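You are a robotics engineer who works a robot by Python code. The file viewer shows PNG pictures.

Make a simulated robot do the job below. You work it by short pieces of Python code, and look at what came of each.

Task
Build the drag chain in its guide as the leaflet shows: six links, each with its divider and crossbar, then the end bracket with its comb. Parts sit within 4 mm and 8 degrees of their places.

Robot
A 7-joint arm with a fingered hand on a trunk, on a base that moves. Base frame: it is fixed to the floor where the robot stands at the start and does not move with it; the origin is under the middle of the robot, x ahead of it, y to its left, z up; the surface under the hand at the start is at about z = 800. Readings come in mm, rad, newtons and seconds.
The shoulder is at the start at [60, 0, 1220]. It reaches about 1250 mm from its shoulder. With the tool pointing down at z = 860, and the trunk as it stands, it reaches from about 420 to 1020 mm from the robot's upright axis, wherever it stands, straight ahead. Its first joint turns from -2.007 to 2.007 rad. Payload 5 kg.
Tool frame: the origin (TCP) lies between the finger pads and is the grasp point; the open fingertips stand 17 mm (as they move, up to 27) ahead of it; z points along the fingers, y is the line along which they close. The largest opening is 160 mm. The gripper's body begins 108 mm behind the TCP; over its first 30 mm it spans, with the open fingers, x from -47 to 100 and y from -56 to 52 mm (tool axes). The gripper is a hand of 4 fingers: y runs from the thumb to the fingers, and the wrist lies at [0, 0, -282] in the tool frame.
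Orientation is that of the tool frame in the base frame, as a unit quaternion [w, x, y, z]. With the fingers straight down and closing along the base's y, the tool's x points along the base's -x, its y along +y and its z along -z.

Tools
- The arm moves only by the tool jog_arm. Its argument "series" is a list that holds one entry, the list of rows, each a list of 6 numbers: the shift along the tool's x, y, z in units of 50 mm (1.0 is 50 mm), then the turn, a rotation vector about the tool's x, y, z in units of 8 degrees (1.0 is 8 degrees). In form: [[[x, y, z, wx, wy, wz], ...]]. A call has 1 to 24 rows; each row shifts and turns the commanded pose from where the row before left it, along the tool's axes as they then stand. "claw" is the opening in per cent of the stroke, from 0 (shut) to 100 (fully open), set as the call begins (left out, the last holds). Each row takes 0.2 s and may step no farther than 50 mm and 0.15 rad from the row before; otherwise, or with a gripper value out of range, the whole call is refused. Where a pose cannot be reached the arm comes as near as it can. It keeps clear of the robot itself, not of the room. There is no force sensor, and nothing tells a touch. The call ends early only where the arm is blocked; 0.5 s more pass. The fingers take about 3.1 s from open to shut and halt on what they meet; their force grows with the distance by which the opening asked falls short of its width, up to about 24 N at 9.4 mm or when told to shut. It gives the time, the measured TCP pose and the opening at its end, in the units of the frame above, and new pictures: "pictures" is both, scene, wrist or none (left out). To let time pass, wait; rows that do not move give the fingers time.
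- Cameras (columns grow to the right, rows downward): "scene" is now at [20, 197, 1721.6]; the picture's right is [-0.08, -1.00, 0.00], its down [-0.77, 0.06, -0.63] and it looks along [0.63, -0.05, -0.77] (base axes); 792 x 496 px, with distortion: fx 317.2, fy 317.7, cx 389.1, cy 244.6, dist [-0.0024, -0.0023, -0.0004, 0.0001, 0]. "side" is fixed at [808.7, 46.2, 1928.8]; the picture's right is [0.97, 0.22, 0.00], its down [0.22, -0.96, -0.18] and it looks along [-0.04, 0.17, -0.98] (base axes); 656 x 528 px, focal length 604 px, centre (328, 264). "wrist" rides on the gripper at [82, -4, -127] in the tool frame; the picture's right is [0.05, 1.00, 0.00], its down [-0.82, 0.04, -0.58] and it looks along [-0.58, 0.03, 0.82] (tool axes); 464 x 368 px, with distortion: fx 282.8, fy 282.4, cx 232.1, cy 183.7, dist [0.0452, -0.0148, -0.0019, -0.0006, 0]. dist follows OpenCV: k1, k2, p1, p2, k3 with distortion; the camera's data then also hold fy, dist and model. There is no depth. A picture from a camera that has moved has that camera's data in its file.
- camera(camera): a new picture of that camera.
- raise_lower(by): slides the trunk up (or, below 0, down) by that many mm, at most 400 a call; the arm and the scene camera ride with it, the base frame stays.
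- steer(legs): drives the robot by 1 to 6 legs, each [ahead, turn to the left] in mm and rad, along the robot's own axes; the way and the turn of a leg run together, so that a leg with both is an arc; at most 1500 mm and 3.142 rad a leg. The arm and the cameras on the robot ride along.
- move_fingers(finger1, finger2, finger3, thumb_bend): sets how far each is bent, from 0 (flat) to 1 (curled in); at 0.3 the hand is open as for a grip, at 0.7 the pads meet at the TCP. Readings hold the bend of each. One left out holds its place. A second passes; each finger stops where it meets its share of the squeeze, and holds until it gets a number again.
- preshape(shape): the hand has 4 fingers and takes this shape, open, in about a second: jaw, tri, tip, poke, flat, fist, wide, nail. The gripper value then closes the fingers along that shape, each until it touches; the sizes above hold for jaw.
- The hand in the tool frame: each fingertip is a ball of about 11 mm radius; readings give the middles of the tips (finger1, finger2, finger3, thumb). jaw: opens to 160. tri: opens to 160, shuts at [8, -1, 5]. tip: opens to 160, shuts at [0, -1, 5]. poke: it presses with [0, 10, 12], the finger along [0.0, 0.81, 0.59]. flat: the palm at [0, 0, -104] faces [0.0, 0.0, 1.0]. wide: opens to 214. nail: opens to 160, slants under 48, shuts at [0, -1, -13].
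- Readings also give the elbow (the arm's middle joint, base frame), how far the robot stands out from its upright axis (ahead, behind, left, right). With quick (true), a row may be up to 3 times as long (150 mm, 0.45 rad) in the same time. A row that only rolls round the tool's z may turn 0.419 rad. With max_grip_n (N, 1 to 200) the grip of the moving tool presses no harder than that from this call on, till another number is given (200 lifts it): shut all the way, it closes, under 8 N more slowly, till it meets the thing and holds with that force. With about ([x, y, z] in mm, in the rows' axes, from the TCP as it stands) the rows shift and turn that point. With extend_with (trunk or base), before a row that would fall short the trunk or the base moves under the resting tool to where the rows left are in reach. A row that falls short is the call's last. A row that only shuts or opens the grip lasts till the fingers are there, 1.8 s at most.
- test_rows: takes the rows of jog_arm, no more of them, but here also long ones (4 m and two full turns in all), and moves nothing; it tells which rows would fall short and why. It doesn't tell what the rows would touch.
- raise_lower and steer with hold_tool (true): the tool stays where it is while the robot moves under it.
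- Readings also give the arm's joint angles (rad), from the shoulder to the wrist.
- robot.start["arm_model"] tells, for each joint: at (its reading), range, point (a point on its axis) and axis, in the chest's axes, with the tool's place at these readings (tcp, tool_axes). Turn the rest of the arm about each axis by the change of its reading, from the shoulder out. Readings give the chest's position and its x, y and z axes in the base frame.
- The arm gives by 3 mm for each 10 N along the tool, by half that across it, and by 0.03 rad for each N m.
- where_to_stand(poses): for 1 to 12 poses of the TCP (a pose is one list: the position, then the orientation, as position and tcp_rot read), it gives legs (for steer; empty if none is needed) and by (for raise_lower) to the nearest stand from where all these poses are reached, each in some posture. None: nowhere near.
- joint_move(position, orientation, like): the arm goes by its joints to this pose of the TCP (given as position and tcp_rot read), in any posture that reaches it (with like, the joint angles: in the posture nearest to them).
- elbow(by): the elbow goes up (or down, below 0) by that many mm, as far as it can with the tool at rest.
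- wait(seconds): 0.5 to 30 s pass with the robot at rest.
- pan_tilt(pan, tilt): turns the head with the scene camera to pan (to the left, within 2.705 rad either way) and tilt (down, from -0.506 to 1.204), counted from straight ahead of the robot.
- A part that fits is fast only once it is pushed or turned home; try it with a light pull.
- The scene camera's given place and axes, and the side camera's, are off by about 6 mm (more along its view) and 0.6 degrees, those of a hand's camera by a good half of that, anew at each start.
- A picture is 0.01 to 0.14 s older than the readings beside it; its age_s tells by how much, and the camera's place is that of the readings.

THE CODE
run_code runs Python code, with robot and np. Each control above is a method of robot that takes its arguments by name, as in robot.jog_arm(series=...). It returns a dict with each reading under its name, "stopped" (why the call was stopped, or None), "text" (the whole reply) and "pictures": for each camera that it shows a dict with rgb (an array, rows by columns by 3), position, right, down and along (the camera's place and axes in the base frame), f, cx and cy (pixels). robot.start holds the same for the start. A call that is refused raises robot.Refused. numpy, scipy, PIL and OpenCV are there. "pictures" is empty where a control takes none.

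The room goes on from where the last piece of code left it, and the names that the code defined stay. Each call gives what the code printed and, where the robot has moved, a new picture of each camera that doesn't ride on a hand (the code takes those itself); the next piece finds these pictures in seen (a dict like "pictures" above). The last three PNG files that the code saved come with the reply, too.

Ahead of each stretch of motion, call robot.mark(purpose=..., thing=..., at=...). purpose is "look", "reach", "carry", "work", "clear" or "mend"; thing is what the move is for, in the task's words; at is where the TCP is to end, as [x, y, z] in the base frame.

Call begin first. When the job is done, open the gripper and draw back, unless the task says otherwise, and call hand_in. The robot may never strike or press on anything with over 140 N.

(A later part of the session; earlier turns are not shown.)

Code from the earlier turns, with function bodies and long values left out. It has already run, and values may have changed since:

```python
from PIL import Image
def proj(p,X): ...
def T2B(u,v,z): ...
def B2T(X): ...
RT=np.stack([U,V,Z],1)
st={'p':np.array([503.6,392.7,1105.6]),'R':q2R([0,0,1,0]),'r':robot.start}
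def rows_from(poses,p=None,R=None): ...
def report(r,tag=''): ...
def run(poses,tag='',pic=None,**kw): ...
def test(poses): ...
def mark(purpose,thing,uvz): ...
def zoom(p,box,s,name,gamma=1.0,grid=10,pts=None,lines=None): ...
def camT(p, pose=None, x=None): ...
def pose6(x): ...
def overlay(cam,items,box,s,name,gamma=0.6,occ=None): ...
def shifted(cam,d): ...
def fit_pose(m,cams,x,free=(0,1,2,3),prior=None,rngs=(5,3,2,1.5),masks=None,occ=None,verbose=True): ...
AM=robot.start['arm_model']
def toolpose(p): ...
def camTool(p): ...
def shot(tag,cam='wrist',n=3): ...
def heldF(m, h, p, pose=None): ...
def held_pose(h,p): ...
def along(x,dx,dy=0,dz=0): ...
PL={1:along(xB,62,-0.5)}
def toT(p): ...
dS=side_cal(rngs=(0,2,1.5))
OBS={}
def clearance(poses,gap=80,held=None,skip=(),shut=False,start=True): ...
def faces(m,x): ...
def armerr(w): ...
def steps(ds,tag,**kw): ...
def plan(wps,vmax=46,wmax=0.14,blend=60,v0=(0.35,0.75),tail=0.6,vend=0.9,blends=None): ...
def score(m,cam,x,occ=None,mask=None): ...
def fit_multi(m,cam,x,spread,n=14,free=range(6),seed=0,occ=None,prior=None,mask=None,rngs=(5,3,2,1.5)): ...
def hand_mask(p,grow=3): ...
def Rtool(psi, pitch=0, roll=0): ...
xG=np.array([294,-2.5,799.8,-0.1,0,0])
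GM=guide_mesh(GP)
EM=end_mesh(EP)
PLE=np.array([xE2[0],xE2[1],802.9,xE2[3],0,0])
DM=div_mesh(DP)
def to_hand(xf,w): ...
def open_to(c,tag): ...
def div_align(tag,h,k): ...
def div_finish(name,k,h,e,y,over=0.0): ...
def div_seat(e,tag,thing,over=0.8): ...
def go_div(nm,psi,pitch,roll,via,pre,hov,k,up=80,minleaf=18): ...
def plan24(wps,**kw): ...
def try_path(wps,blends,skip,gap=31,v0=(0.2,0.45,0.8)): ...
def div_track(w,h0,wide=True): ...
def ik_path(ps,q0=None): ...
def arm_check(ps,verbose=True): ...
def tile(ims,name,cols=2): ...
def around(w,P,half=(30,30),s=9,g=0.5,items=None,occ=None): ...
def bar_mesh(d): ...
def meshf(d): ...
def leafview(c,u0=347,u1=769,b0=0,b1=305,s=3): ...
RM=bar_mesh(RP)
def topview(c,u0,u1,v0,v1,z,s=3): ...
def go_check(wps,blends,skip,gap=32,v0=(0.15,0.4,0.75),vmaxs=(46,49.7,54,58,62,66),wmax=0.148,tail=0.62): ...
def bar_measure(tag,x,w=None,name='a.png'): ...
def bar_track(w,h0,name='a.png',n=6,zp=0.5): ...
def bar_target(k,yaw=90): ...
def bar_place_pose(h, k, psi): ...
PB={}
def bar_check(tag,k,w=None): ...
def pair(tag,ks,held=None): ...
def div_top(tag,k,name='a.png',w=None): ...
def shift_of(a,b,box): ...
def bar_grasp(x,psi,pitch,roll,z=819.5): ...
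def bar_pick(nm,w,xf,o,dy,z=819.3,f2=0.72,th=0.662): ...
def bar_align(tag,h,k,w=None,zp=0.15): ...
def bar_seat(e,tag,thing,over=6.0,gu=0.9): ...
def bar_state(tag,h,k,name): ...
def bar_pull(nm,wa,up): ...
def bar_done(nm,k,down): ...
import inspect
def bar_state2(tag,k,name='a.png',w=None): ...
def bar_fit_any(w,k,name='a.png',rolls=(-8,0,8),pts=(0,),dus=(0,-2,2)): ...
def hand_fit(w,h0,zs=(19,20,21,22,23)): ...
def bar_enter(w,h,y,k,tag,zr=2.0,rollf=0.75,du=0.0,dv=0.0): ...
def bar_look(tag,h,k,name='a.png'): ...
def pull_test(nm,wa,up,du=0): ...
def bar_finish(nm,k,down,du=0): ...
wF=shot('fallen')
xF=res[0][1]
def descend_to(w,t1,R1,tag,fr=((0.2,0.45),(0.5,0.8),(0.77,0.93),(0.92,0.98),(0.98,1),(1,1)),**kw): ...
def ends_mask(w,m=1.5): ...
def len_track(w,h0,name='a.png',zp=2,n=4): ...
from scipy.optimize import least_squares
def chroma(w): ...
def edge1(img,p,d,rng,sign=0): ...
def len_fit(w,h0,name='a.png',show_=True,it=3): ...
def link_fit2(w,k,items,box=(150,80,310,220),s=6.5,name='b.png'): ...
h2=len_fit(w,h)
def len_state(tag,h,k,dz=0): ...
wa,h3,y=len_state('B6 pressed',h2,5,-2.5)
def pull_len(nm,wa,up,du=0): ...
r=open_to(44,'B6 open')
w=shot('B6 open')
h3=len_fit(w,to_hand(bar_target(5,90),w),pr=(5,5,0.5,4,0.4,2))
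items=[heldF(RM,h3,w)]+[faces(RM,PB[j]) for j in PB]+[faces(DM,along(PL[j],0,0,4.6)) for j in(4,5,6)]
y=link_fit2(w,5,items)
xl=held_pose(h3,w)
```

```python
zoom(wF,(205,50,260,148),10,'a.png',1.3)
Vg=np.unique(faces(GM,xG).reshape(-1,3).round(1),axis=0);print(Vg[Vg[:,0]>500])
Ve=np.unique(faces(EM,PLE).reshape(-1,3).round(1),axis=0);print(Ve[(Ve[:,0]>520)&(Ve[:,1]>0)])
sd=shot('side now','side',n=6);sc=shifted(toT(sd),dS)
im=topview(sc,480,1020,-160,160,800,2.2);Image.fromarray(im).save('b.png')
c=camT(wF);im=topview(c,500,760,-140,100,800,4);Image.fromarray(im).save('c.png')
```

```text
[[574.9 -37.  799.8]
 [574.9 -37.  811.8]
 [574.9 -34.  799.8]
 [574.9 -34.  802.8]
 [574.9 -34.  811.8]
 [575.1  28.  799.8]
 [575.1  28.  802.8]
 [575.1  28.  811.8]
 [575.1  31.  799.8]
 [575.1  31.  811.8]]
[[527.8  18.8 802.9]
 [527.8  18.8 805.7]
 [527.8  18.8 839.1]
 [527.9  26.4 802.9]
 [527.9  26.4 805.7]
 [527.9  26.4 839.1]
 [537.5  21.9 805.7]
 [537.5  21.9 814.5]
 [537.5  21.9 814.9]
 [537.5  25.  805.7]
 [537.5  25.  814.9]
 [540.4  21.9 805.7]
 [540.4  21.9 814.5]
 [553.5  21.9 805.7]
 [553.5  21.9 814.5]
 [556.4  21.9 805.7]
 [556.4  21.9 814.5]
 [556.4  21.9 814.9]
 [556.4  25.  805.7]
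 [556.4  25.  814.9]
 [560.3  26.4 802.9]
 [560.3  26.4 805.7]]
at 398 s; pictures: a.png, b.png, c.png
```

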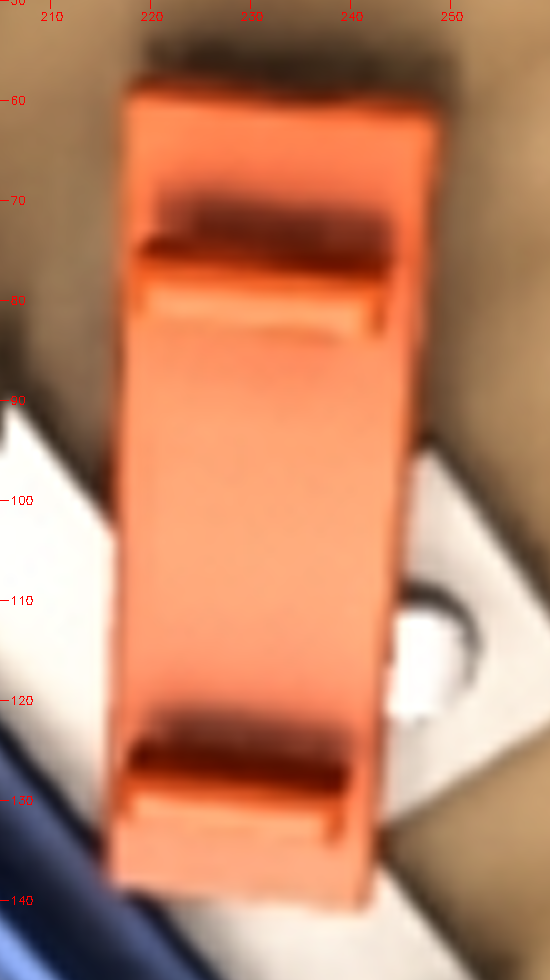

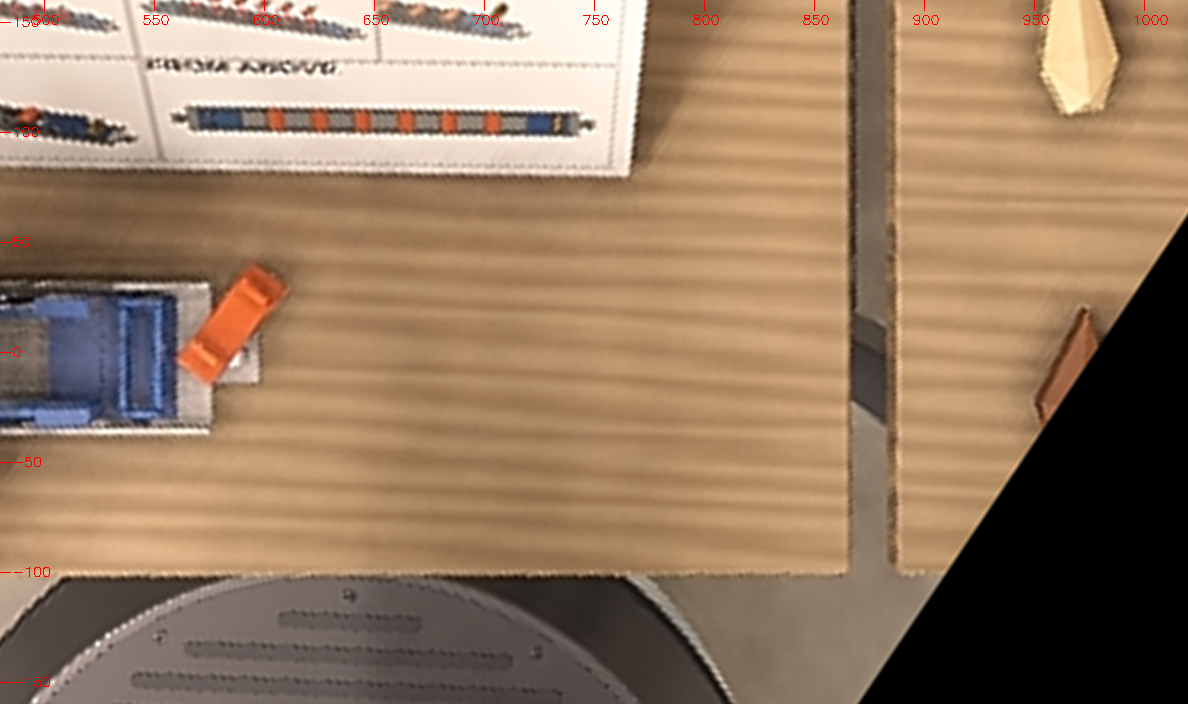

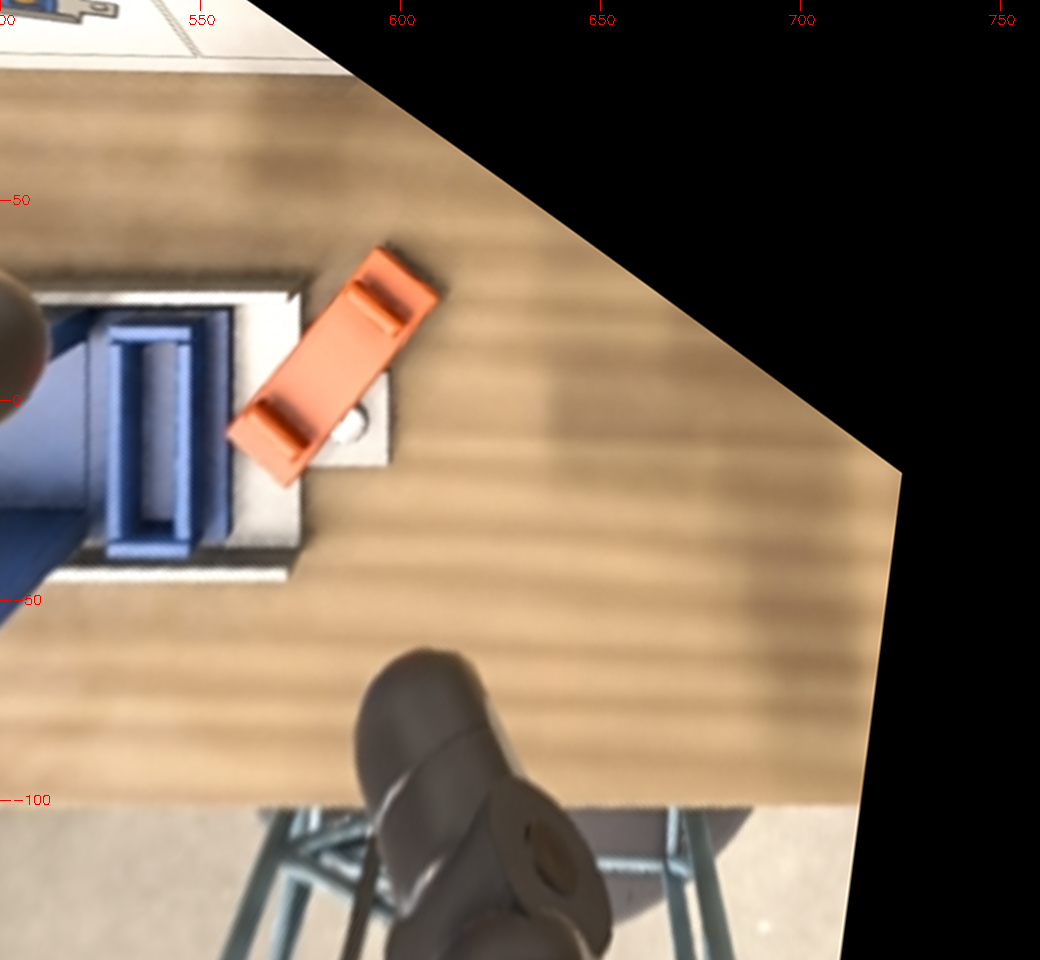

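```python
c0=B2T(st['p']);OBS['fallen']=(np.array([xF[0],xF[1],799.8,xF[3],0,0]),(28,10),16)
wps=[(c0+[2,0,35],st['R']),((440,-8,905),Rtool(28,-8,3))]
psA,kw,cl,fa,ok=go_check(wps,[25],('chain',),gap=70)
print('open',clearance(psA[-1:],gap=160,start=False))
A=np.array([xF[0],xF[1]])+24*np.array([np.cos(np.radians(xF[3])),np.sin(np.radians(xF[3]))]);print(A)
def chain_poses(legs):
    sv=(st['p'].copy(),st['R'].copy());out=[]
    for wps,bl in legs:
        ps=plan(wps,blends=bl);out+=ps;st['p'],st['R']=ps[-1]
    st['p'],st['R']=sv;return out
legs=[(wps,[25]),([((A[0],A[1],880),Rtool(51,0,0)),((A[0],A[1],812),Rtool(51,0,0))],[30]),
      ([((A[0]+8,A[1]+4,850),Rtool(51,0,0)),((700,-5,885),Rtool(22,25,0)),((790,-35,872),Rtool(0,76,0)),((790,-35,850),Rtool(0,76,0))],[20,60,12]),
      ([((765,-35,848),Rtool(0,76,0)),((738,-35,825),Rtool(0,66,0))],[15])]
ps=chain_poses(legs);fa,mg,Q=arm_check(ps);print(Q[::3]);print(AM['range'])
print(clearance(ps[len(psA):],gap=24,start=False,skip=('fallen',)))
rows=rows_from([psA[-1],(T2B(A[0],A[1],812),Rtool(51,0,0)),(T2B(700,-5,885),Rtool(22,25,0)),(T2B(790,-35,850),Rtool(0,76,0)),(T2B(738,-35,825),Rtool(0,66,0))]) if False else None
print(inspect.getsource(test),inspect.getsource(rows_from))
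```

```text
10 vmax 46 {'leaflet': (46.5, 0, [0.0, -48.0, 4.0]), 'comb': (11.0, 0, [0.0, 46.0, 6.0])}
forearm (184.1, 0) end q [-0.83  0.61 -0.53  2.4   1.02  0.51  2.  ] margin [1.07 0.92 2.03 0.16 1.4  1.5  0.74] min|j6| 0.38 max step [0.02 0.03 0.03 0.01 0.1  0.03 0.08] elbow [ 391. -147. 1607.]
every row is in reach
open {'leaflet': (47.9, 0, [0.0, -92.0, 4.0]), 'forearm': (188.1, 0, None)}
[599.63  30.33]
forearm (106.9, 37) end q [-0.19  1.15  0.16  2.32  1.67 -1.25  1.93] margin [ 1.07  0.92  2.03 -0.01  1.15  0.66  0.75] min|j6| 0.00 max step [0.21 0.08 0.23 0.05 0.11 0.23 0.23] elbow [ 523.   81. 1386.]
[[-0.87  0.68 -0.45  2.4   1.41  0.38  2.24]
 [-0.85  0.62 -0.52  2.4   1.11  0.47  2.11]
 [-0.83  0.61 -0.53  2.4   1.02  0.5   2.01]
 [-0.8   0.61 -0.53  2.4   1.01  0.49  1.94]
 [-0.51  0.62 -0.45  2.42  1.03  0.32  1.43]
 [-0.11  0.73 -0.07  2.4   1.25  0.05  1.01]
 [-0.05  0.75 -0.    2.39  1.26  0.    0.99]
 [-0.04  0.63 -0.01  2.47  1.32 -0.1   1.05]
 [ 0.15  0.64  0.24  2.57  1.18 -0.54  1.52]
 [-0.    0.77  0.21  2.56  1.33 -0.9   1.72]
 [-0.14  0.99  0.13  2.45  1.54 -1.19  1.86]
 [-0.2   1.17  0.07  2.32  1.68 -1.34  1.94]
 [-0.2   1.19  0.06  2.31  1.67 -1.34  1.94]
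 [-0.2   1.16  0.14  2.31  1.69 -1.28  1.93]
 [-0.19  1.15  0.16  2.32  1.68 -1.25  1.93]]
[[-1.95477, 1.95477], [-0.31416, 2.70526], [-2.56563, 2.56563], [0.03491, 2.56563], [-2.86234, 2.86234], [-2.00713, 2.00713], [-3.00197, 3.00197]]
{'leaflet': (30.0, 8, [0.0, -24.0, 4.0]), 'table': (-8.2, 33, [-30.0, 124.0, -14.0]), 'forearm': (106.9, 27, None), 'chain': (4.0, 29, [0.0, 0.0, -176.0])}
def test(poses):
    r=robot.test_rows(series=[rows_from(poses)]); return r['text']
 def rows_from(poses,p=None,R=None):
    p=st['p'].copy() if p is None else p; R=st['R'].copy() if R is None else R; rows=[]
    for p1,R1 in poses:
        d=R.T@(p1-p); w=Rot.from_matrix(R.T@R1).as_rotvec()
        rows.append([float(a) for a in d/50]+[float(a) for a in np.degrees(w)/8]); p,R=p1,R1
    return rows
at 398 s; pictures: scene, side
```

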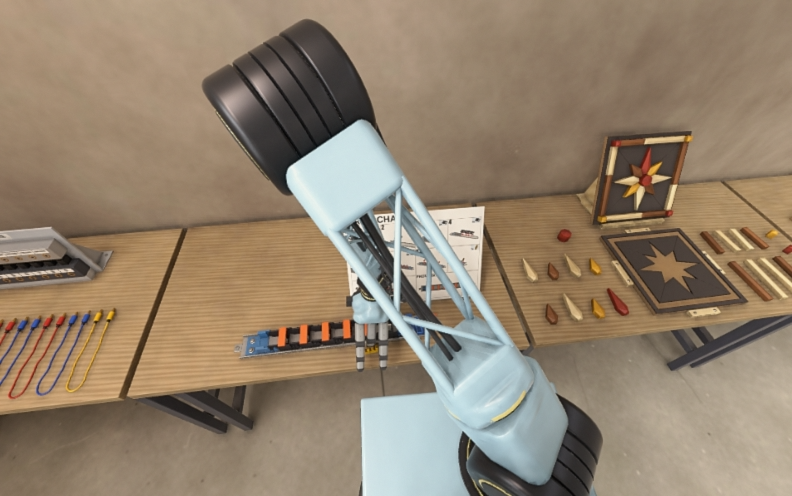

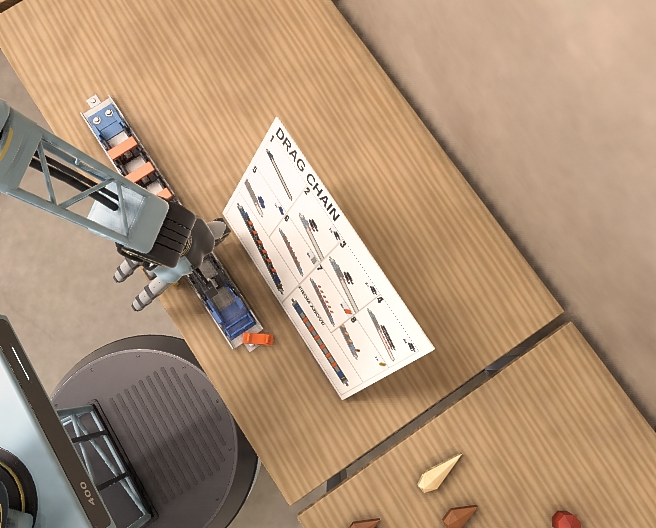

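```python
mark('mend','dropped crossbar for link 6',(A[0],A[1],812))
r=run(psA,'lift off 5')
r=robot.preshape(shape='nail');report(r,'nail');print(r['fingertips'],r['bend'])
wps=[((540,8,900),Rtool(44,-6,2)),((A[0]-4,A[1]-3,880),Rtool(51,-2,0)),((A[0],A[1],845),Rtool(51,0,0))]
ps=plan(wps,vmax=17,blends=[30,22],v0=(0.3,0.7));print(len(ps));arm_check(ps);print(test(ps).split('\n')[0])
gaps=[max(30,160-52*0.2*i) for i in range(len(ps))]
print([ (round(g_),clearance([p_],gap=g_,start=False)['leaflet'][0]) for p_,g_ in zip(ps,gaps)])
```

```text
[lift off 5] t=400.6 at [439.81  -9.54 905.9 ] err [-0.19 -1.54  0.9 ] ang [ 0.03  0.08 -0.09] gap 70.5 stopped None
[nail] t=401.5 at [439.48  -8.61 904.  ] err [-0.52 -0.61 -1.  ] ang [ 0.03  0.08 -0.09] gap 159.9 stopped None
[[30.5, 123.6, -14.7], [0.1, 89.8, 7.5], [-29.4, 123.9, -15.0], [0.8, -89.1, 6.0]] [0.02, 0.3, 0.02, 0.32]
15
forearm (154.0, 14) end q [-0.25  0.68 -0.23  2.41  1.17  0.16  1.12] margin [1.13 0.92 2.03 0.15 1.7  1.5  1.02] min|j6| 0.16 max step [0.08 0.03 0.08 0.   0.07 0.07 0.09] elbow [ 536.  -43. 1579.]
every row is in reach
[(160, 47.6), (150, 51.1), (139, 54.2), (129, 57.2), (118, 60.1), (108, 62.4), (98, 63.2), (87, 62.1), (77, 59.7), (66, 56.1), (56, 50.0), (46, 43.0), (35, 42.7), (30, 42.9), (30, 42.4)]
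at 401 s; pictures: scene, side
```

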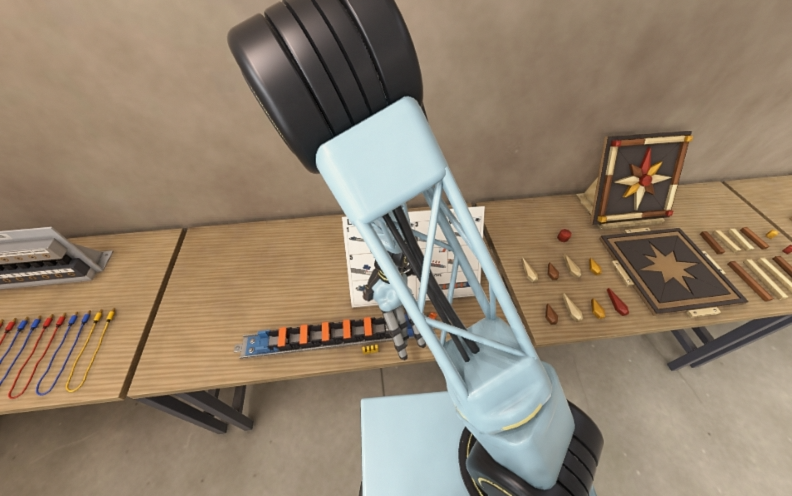

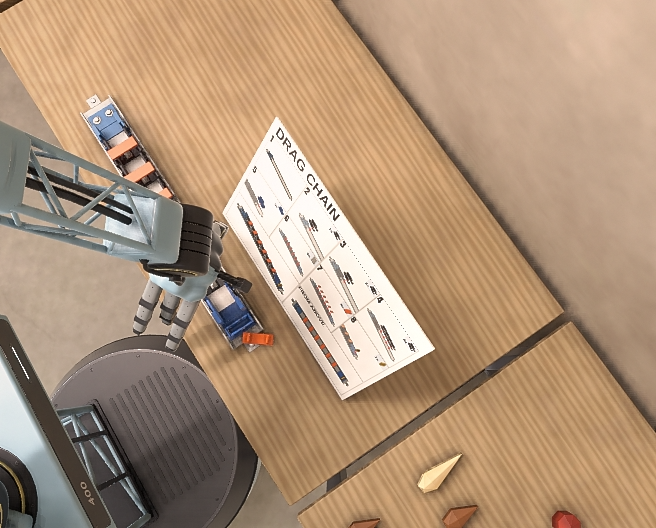

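```python
r=run(ps,'nail hover',claw=18.8,max_grip_n=5);print(r['fingertips'],r['bend'],r['joint angles'])
w=shot('nail hover',n=4);w=shot('nail hover',n=4);wN=w;c=camT(w)
zoom(w,(110,50,350,260),4.6,'b.png',0.7)
mk=hand_mask(w,1);res=[]
for pt in(5,8):
  for z in(812,814.5):
      x0=xF+[(z-812)*0.3,(z-812)*0.4,z-xF[2],0,pt-xF[4],2]
      y_=fit_pose(RM,[c,camT(wF)],x0,free=range(6),prior=[3,3,3,5,5,6],masks=[mk,hand_mask(wF,1)],rngs=(3,2,1.5,1.2),verbose=False);res.append((score(RM,c,y_,None,mk),y_))
res.sort(key=lambda a:-a[0])
for s_,y_ in res:
    t,R=pose6(y_);print('%.2f'%s_,y_,'corner z',(t+np.array([[28,10,10.9],[28,-10,10.9],[-28,10,10.9],[-28,-10,10.9]])@R.T)[:,2])
xF2=res[0][1];overlay(c,[(RM,xF2,(0,255,0)),(GM,xG,(0,255,255))],(150,80,310,230),6.5,'a.png',0.8)
```

```text
[nail hover] t=405.0 at [599.12  29.   844.7 ] err [-0.51 -1.33 -0.3 ] ang [-0.16 -0.01  0.01] gap 30.4 stopped None
[[30.5, 124.8, -14.0], [0.2, 26.2, -12.0], [-29.7, 123.2, -12.3], [-0.2, -28.0, -13.7]] [0.02, 0.67, 0.02, 0.53] [-0.23, 0.686, -0.206, 2.409, 1.145, 0.143, 1.136]
7.22 [584.57  11.9  812.86  51.39   6.17 174.14] corner z [800.09 798.06 806.11 804.08]
7.22 [584.57  11.9  812.86  51.39   6.18 174.15] corner z [800.07 798.05 806.1  804.08]
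7.22 [584.54  11.86 812.76  51.41   6.25 174.23] corner z [799.93 797.93 806.02 804.02]
7.21 [584.53  11.84 812.67  51.38   6.3  174.35] corner z [799.8  797.84 805.94 803.99]
at 405 s; pictures: scene, side, b.png, a.png
```

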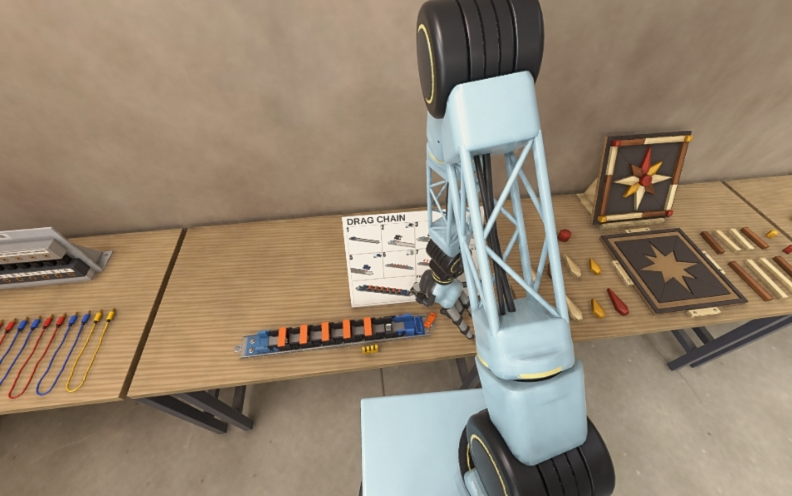

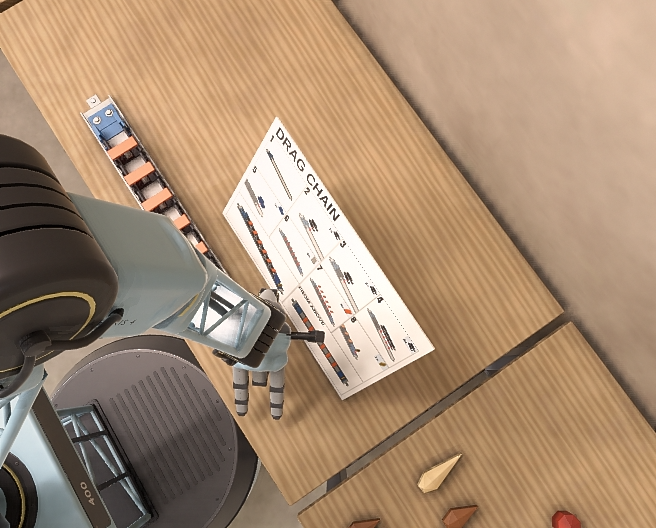

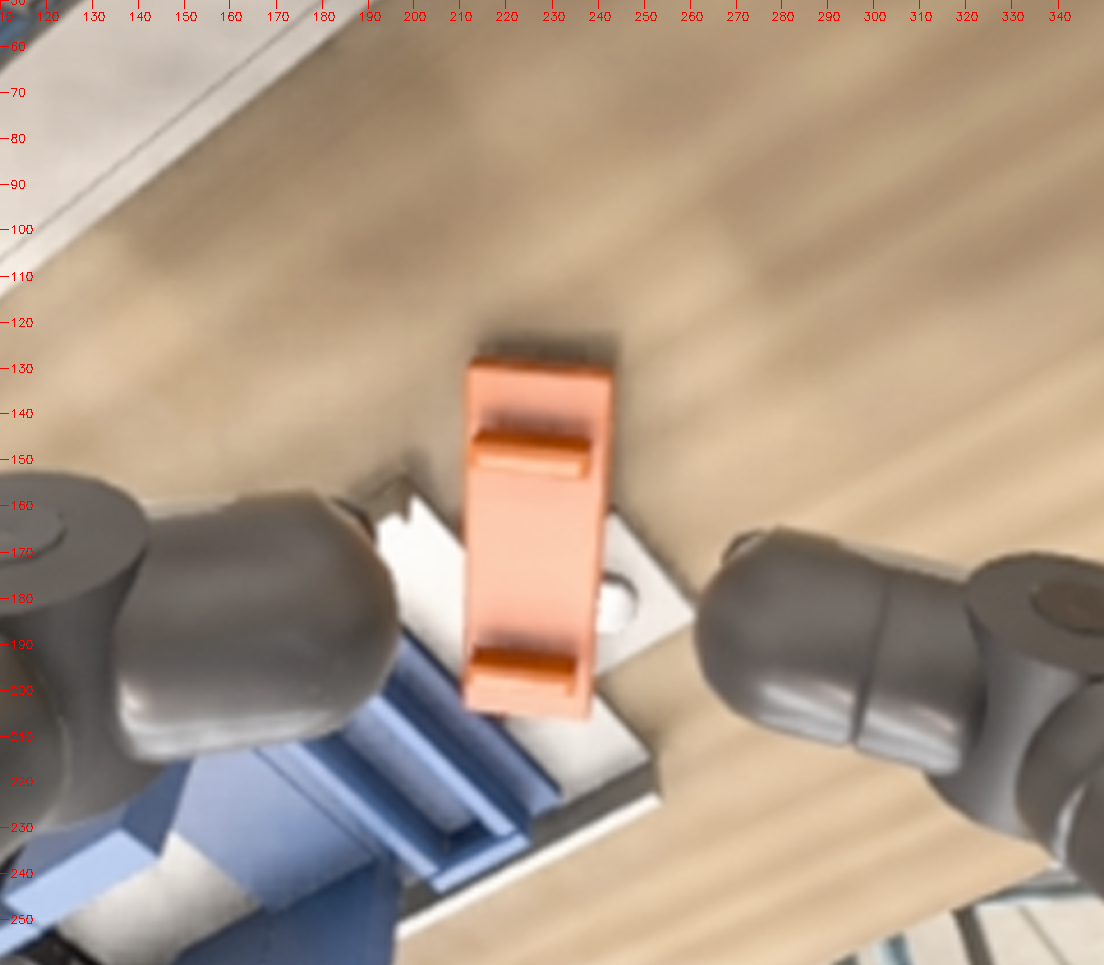

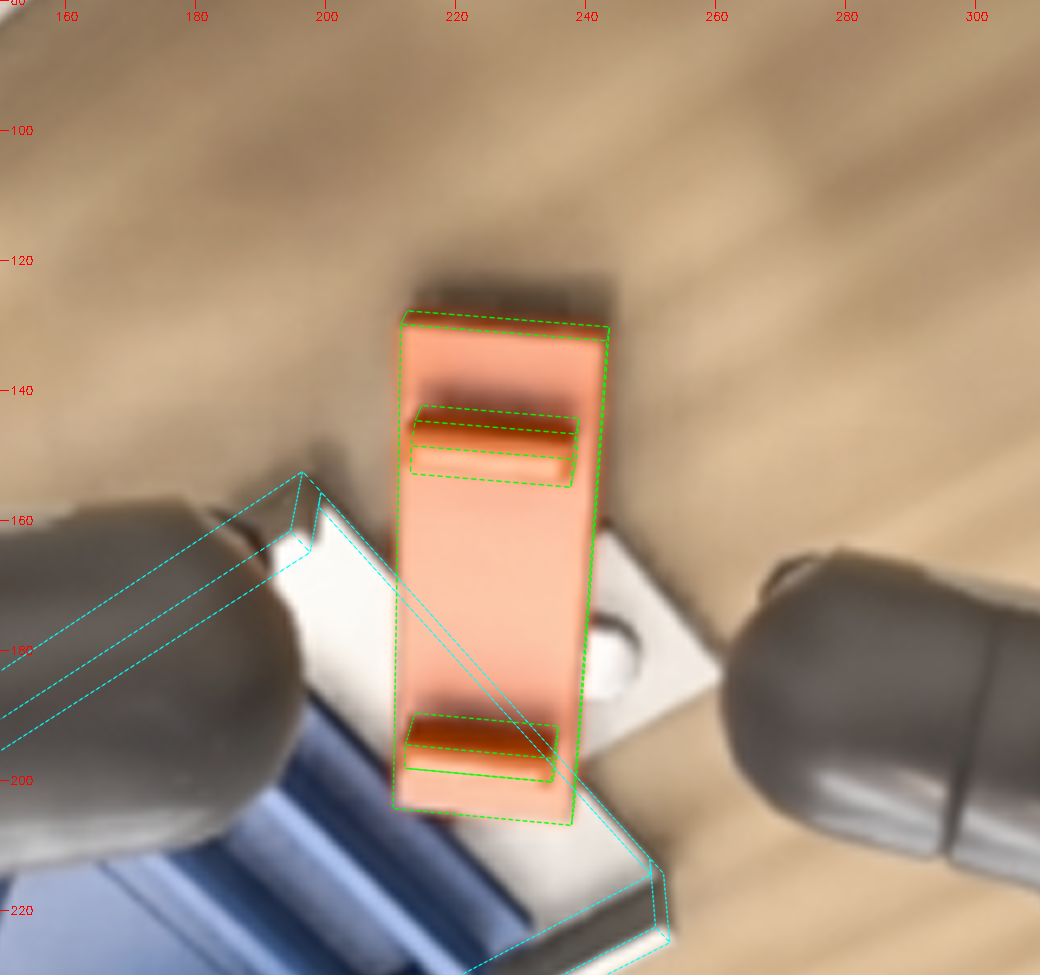

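```python
ct=camTool(w)
def back_plane(c,px,n,d):
    f=lambda X:proj(c,np.array(X)[None])[0]
    s=least_squares(lambda X:np.r_[f(X)-px,(X@n-d)*3],np.zeros(3) if c['position'][2]<0 else c['position']+c['along']*150);return s.x
for px in((261,187),(196.5,183)): print(back_plane(ct,np.array(px,float),np.array([1.,0,0]),0))
def bar_pt(x,p): t,R=pose6(x);return t+R@np.array(p,float)
Ap=bar_pt(xF2,(24.3,0,8.8));print(Ap)
R_=Rtool(xF2[3],0,0.5);g=np.r_[Ap[:2]-(RT.T@R_@[0,0.3,0])[:2],807]
r=descend_to(w,g,R_,'nail down',fr=((0.2,0.6),(0.5,0.9),(0.75,1),(0.9,1),(0.97,1),(1,1)));print(r['fingertips'])
def nail_look(tag,x,name='a.png'):
    w=shot(tag);c=camT(w);mk=ends_mask(w,2.5)
    x1=fit_multi(RM,c,x,[0.7,0.7,0,0.7,0,0],n=4,free=(0,1,3),mask=mk,rngs=(3,2,1.5,1.2))
    t,R=toolpose(w);Ap=R.T@(T2B(*bar_pt(x1,(24.3,0,8.8)))-t);cw=R.T@(T2B(575,31,811.8)-t);print('grip point in tool',Ap,'wall corner in tool',cw,'z',B2T(t)[2],'arm',armerr(w))
    overlay(c,[(RM,x1,(0,255,0)),(GM,xG,(0,255,255))],(140,120,320,260),5.8,name,0.7);return w,x1,Ap
w,x1,Ap=nail_look('nail down',xF2)
```

```text
[ -0.    16.53 -12.56]
[ -0.   -14.71 -11.7 ]
[599.76  29.48 801.55]
move [ -0.42   0.36 -36.7 ] [-0.17 -0.43  0.39]
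[nail down] t=406.5 at [600.04  31.09 810.  ] err [0.83 0.4  1.7 ] ang [-0.13 -0.23  0.08] gap 30.3 stopped None
[[30.4, 122.7, -13.4], [0.2, 26.2, -12.0], [-29.7, 123.2, -12.3], [-0.2, -28.0, -13.7]]
best [584.8   11.04 812.86  52.15   6.17 174.14] score 7.08
grip point in tool [-1.39  0.34  7.58] wall corner in tool [-15.07 -20.27  -2.94] z 809.1250003635614 arm [ 1.06 -0.53  0.83]
at 407 s; pictures: scene, side, a.png
```

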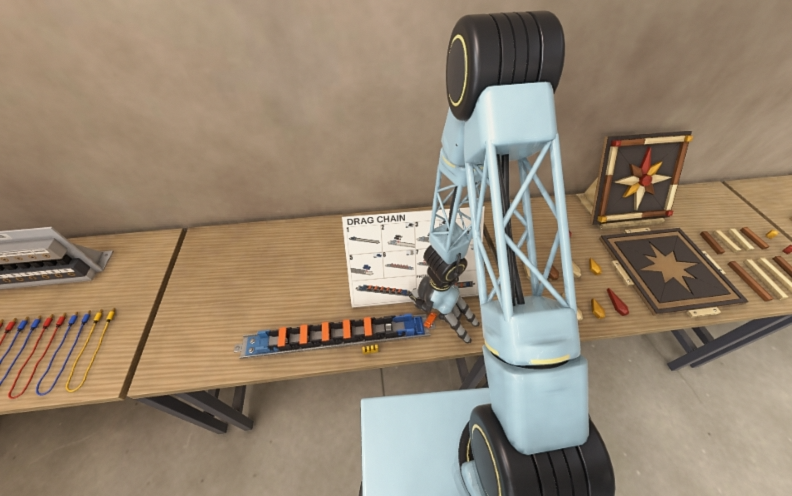

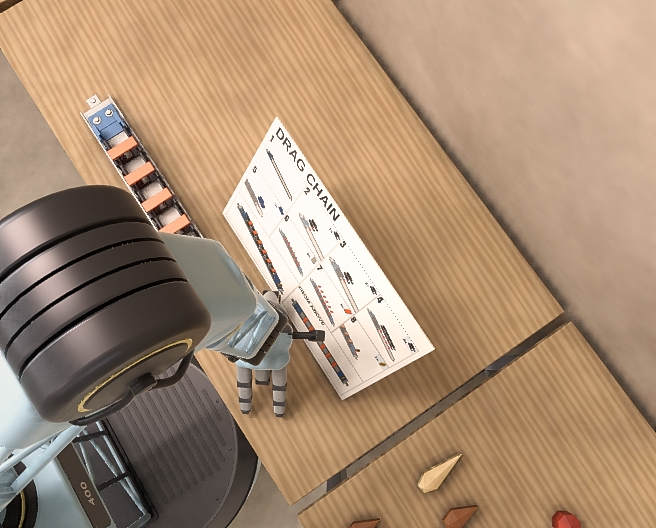

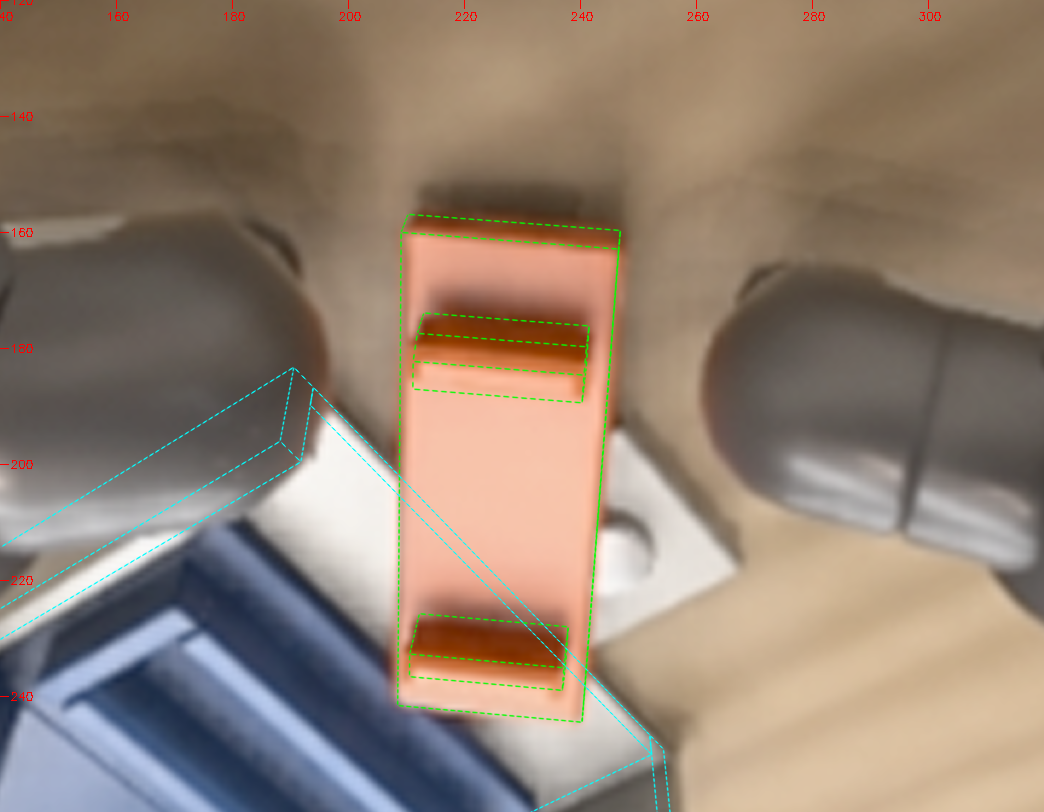

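```python
ex=RT.T@st['R'][:,0]
r=steps([ex*f*-0.8+[0,0,z] for z,f in((-3,0.6),(-5.6,1),(-7.2,1),(-8,1))],'nail touch');print(r['fingertips'])
w,x1,Ap=nail_look('nail touch',x1)
```

```text
[nail touch] t=407.7 at [598.24  30.23 800.  ] err [-0.47  0.16 -0.3 ] ang [-0.21 -0.16  0.08] gap 30.3 stopped None
[[30.4, 122.7, -13.4], [0.2, 26.2, -12.0], [-29.7, 123.2, -12.3], [-0.2, -28.0, -13.7]]
best [585.25  11.78 812.86  51.46   6.17 174.14] score 6.95
grip point in tool [ 1.47  0.9  -2.15] wall corner in tool [-13.1  -19.88 -12.65] z 799.3900259375283 arm [ 0.11 -1.3  -0.91]
at 408 s; pictures: scene, side, a.png
```

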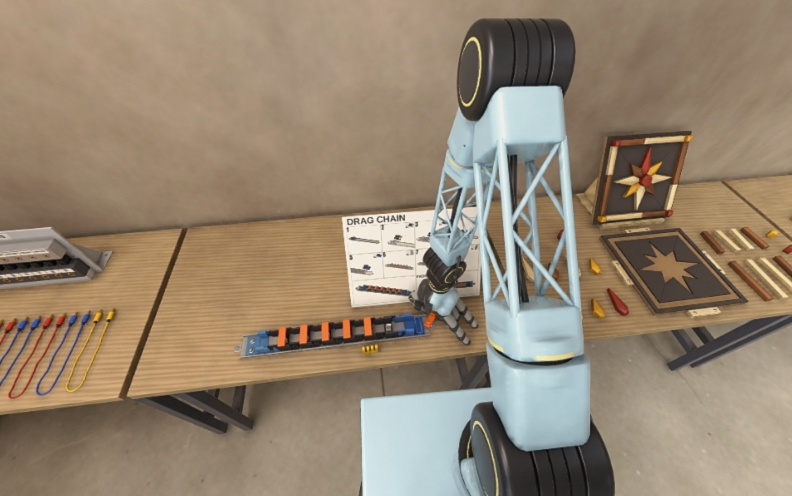

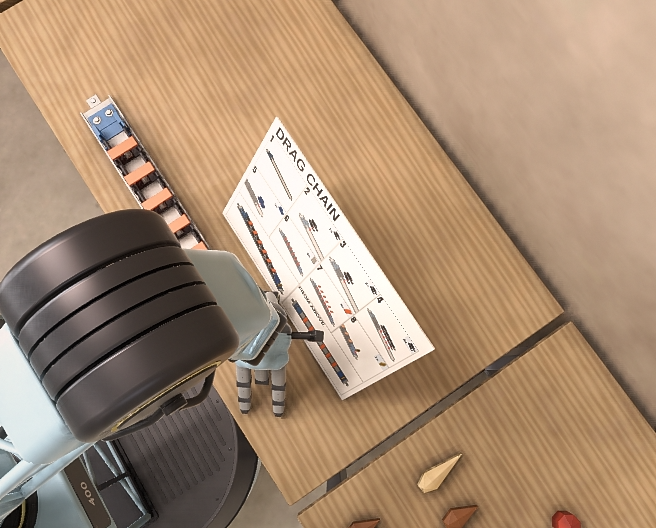

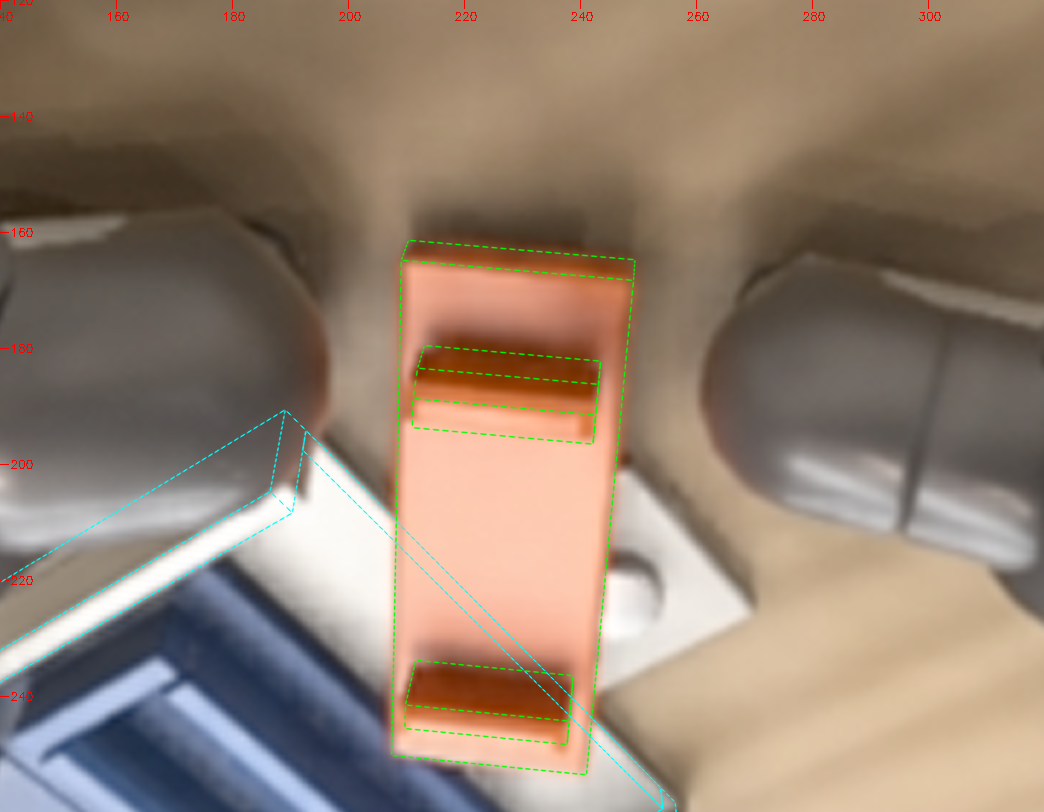

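```python
r=steps([ex*0.8+[0,0,-1.0],ex*1.0+[0,0,-1.6]],'nail touch2');print(r['fingertips'])
w0=w;w,x1,Ap=nail_look('nail touch2',x1)
for n_,box in(('thumb',(150,150,200,200)),('finger',(258,160,310,215)),('bar',(205,158,252,200))): print(n_,shift_of(w0,w,box))
```

```text
[nail touch2] t=408.6 at [598.05  30.87 798.6 ] err [-1.28  0.02 -0.1 ] ang [-0.21 -0.16  0.08] gap 30.3 stopped None
[[30.4, 122.7, -13.4], [0.2, 26.2, -12.0], [-29.7, 123.2, -12.3], [-0.2, -28.0, -13.7]]
best [584.66  12.56 812.86  51.47   6.17 174.14] score 7.03
grip point in tool [ 0.46  1.7  -3.35] wall corner in tool [-14.32 -18.14 -13.84] z 798.1825413772725 arm [-1.1   0.01 -0.52]
thumb [0.92 0.2  0.4 ]
finger [ 1.  -0.2  0. ]
bar [1.  1.4 3.4]
at 409 s; pictures: scene, side, a.png
```

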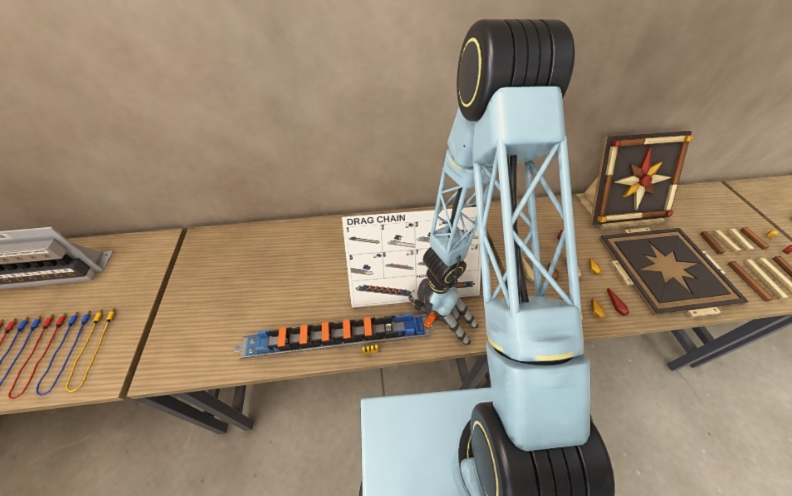

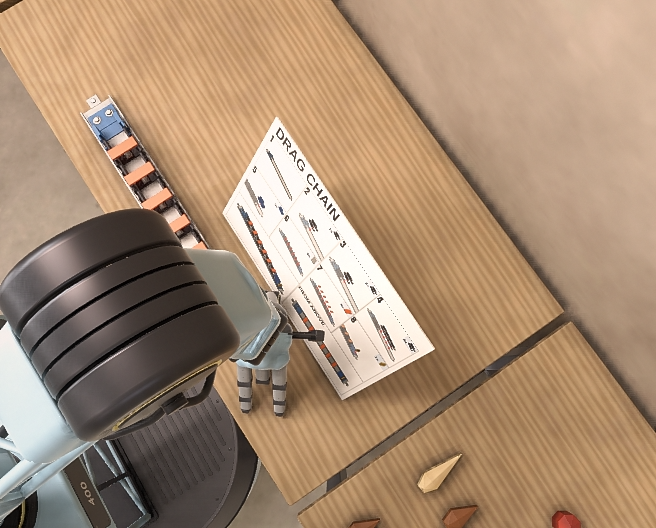

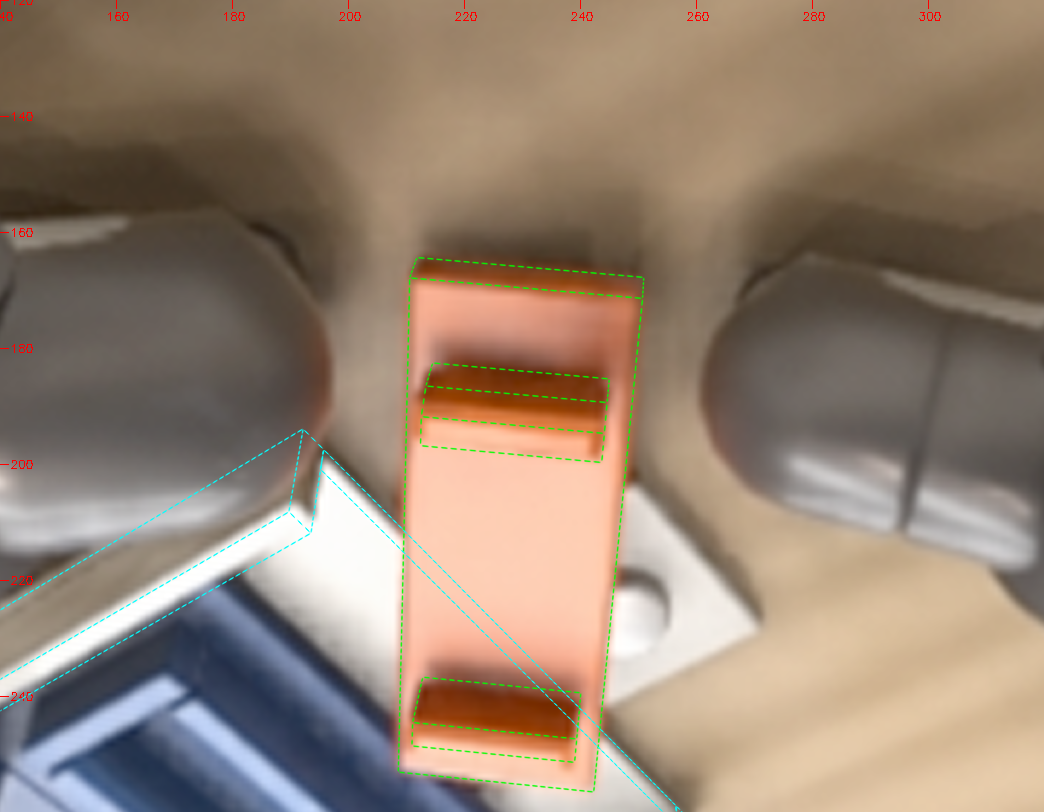

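```python
ey=RT.T@st['R'][:,1]
r=steps([ey*0.4+[0,0,-0.9]],'nail settle');print(r['fingertips'])
w1=shot('nail settle')
for n_,box in(('thumb',(140,165,190,205)),('finger',(265,170,310,215)),('bar',(205,158,252,200))): print(n_,shift_of(w,w1,box))
r=run([(st['p'].copy(),st['R'])],'nail shut',claw=0,max_grip_n=5);print(r['fingertips'],r['bend'])
w=shot('nail shut');zoom(w,(140,120,320,280),5.8,'a.png',0.7)
```

```text
[nail settle] t=409.3 at [598.62  30.85 798.2 ] err [-1.03  0.26  0.4 ] ang [-0.14 -0.07  0.08] gap 30.4 stopped None
[[30.4, 122.7, -13.4], [0.2, 26.2, -12.0], [-29.7, 123.2, -12.3], [-0.2, -28.0, -13.7]]
thumb [1.  0.  0.2]
finger [1. 0. 0.]
bar [ 0.99 -0.8   1.  ]
[nail shut] t=410.1 at [599.27  31.47 800.1 ] err [-0.37  0.87  2.3 ] ang [-0.21 -0.16  0.08] gap 19.8 stopped None
[[30.4, 122.7, -13.4], [-0.5, 17.6, -12.1], [-29.4, 122.1, -11.8], [0.4, -23.0, -13.8]] [0.02, 0.71, 0.03, 0.56]
at 410 s; pictures: scene, side, a.png
```

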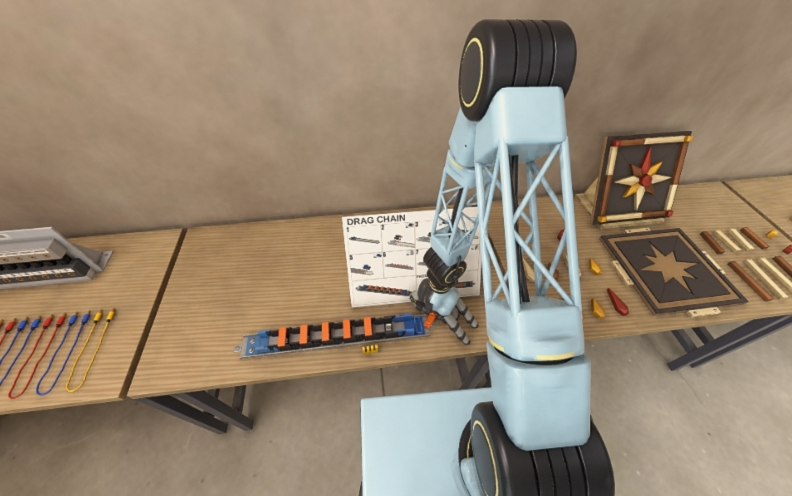

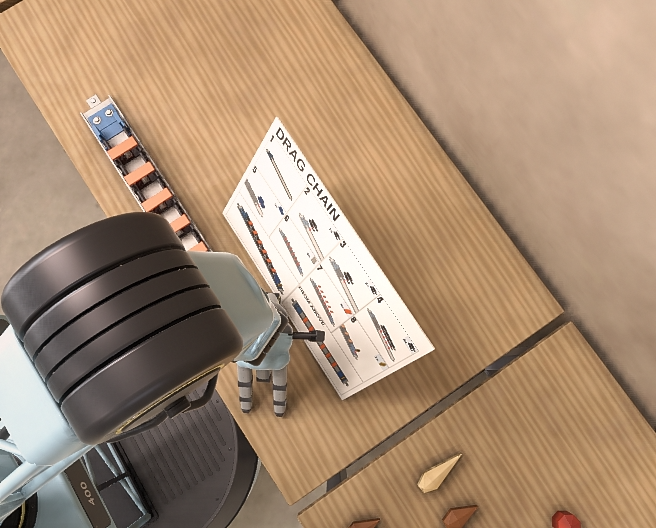

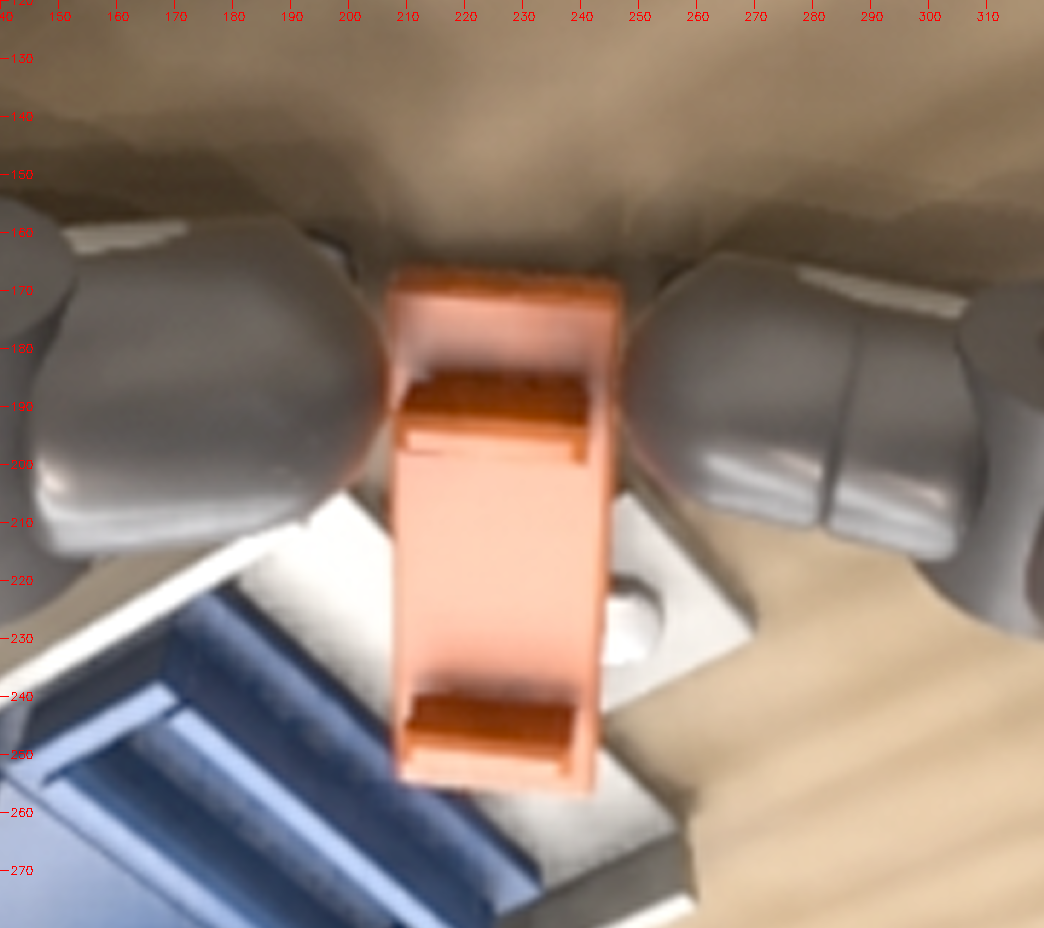

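```python
w0=w
r=steps([ex*0.3+[0,0,5],ex*0.6+[0,0,13],ex*1+[0,0,21],ex*1+[0,0,25]],'nail lift');print(r['fingertips'],r['bend'])
w=shot('nail lift');zoom(w,(140,120,320,280),5.8,'a.png',0.7)
```

```text
[nail lift] t=411.4 at [599.63  31.67 823.1 ] err [-0.64  0.29  0.3 ] ang [-0.21 -0.16  0.08] gap 14.2 stopped None
[[30.0, 111.7, -3.8], [-0.5, 15.2, -11.9], [-30.9, 111.0, -2.8], [-0.1, -21.5, -13.9]] [0.13, 0.72, 0.12, 0.56]
at 411 s; pictures: scene, side, a.png
```

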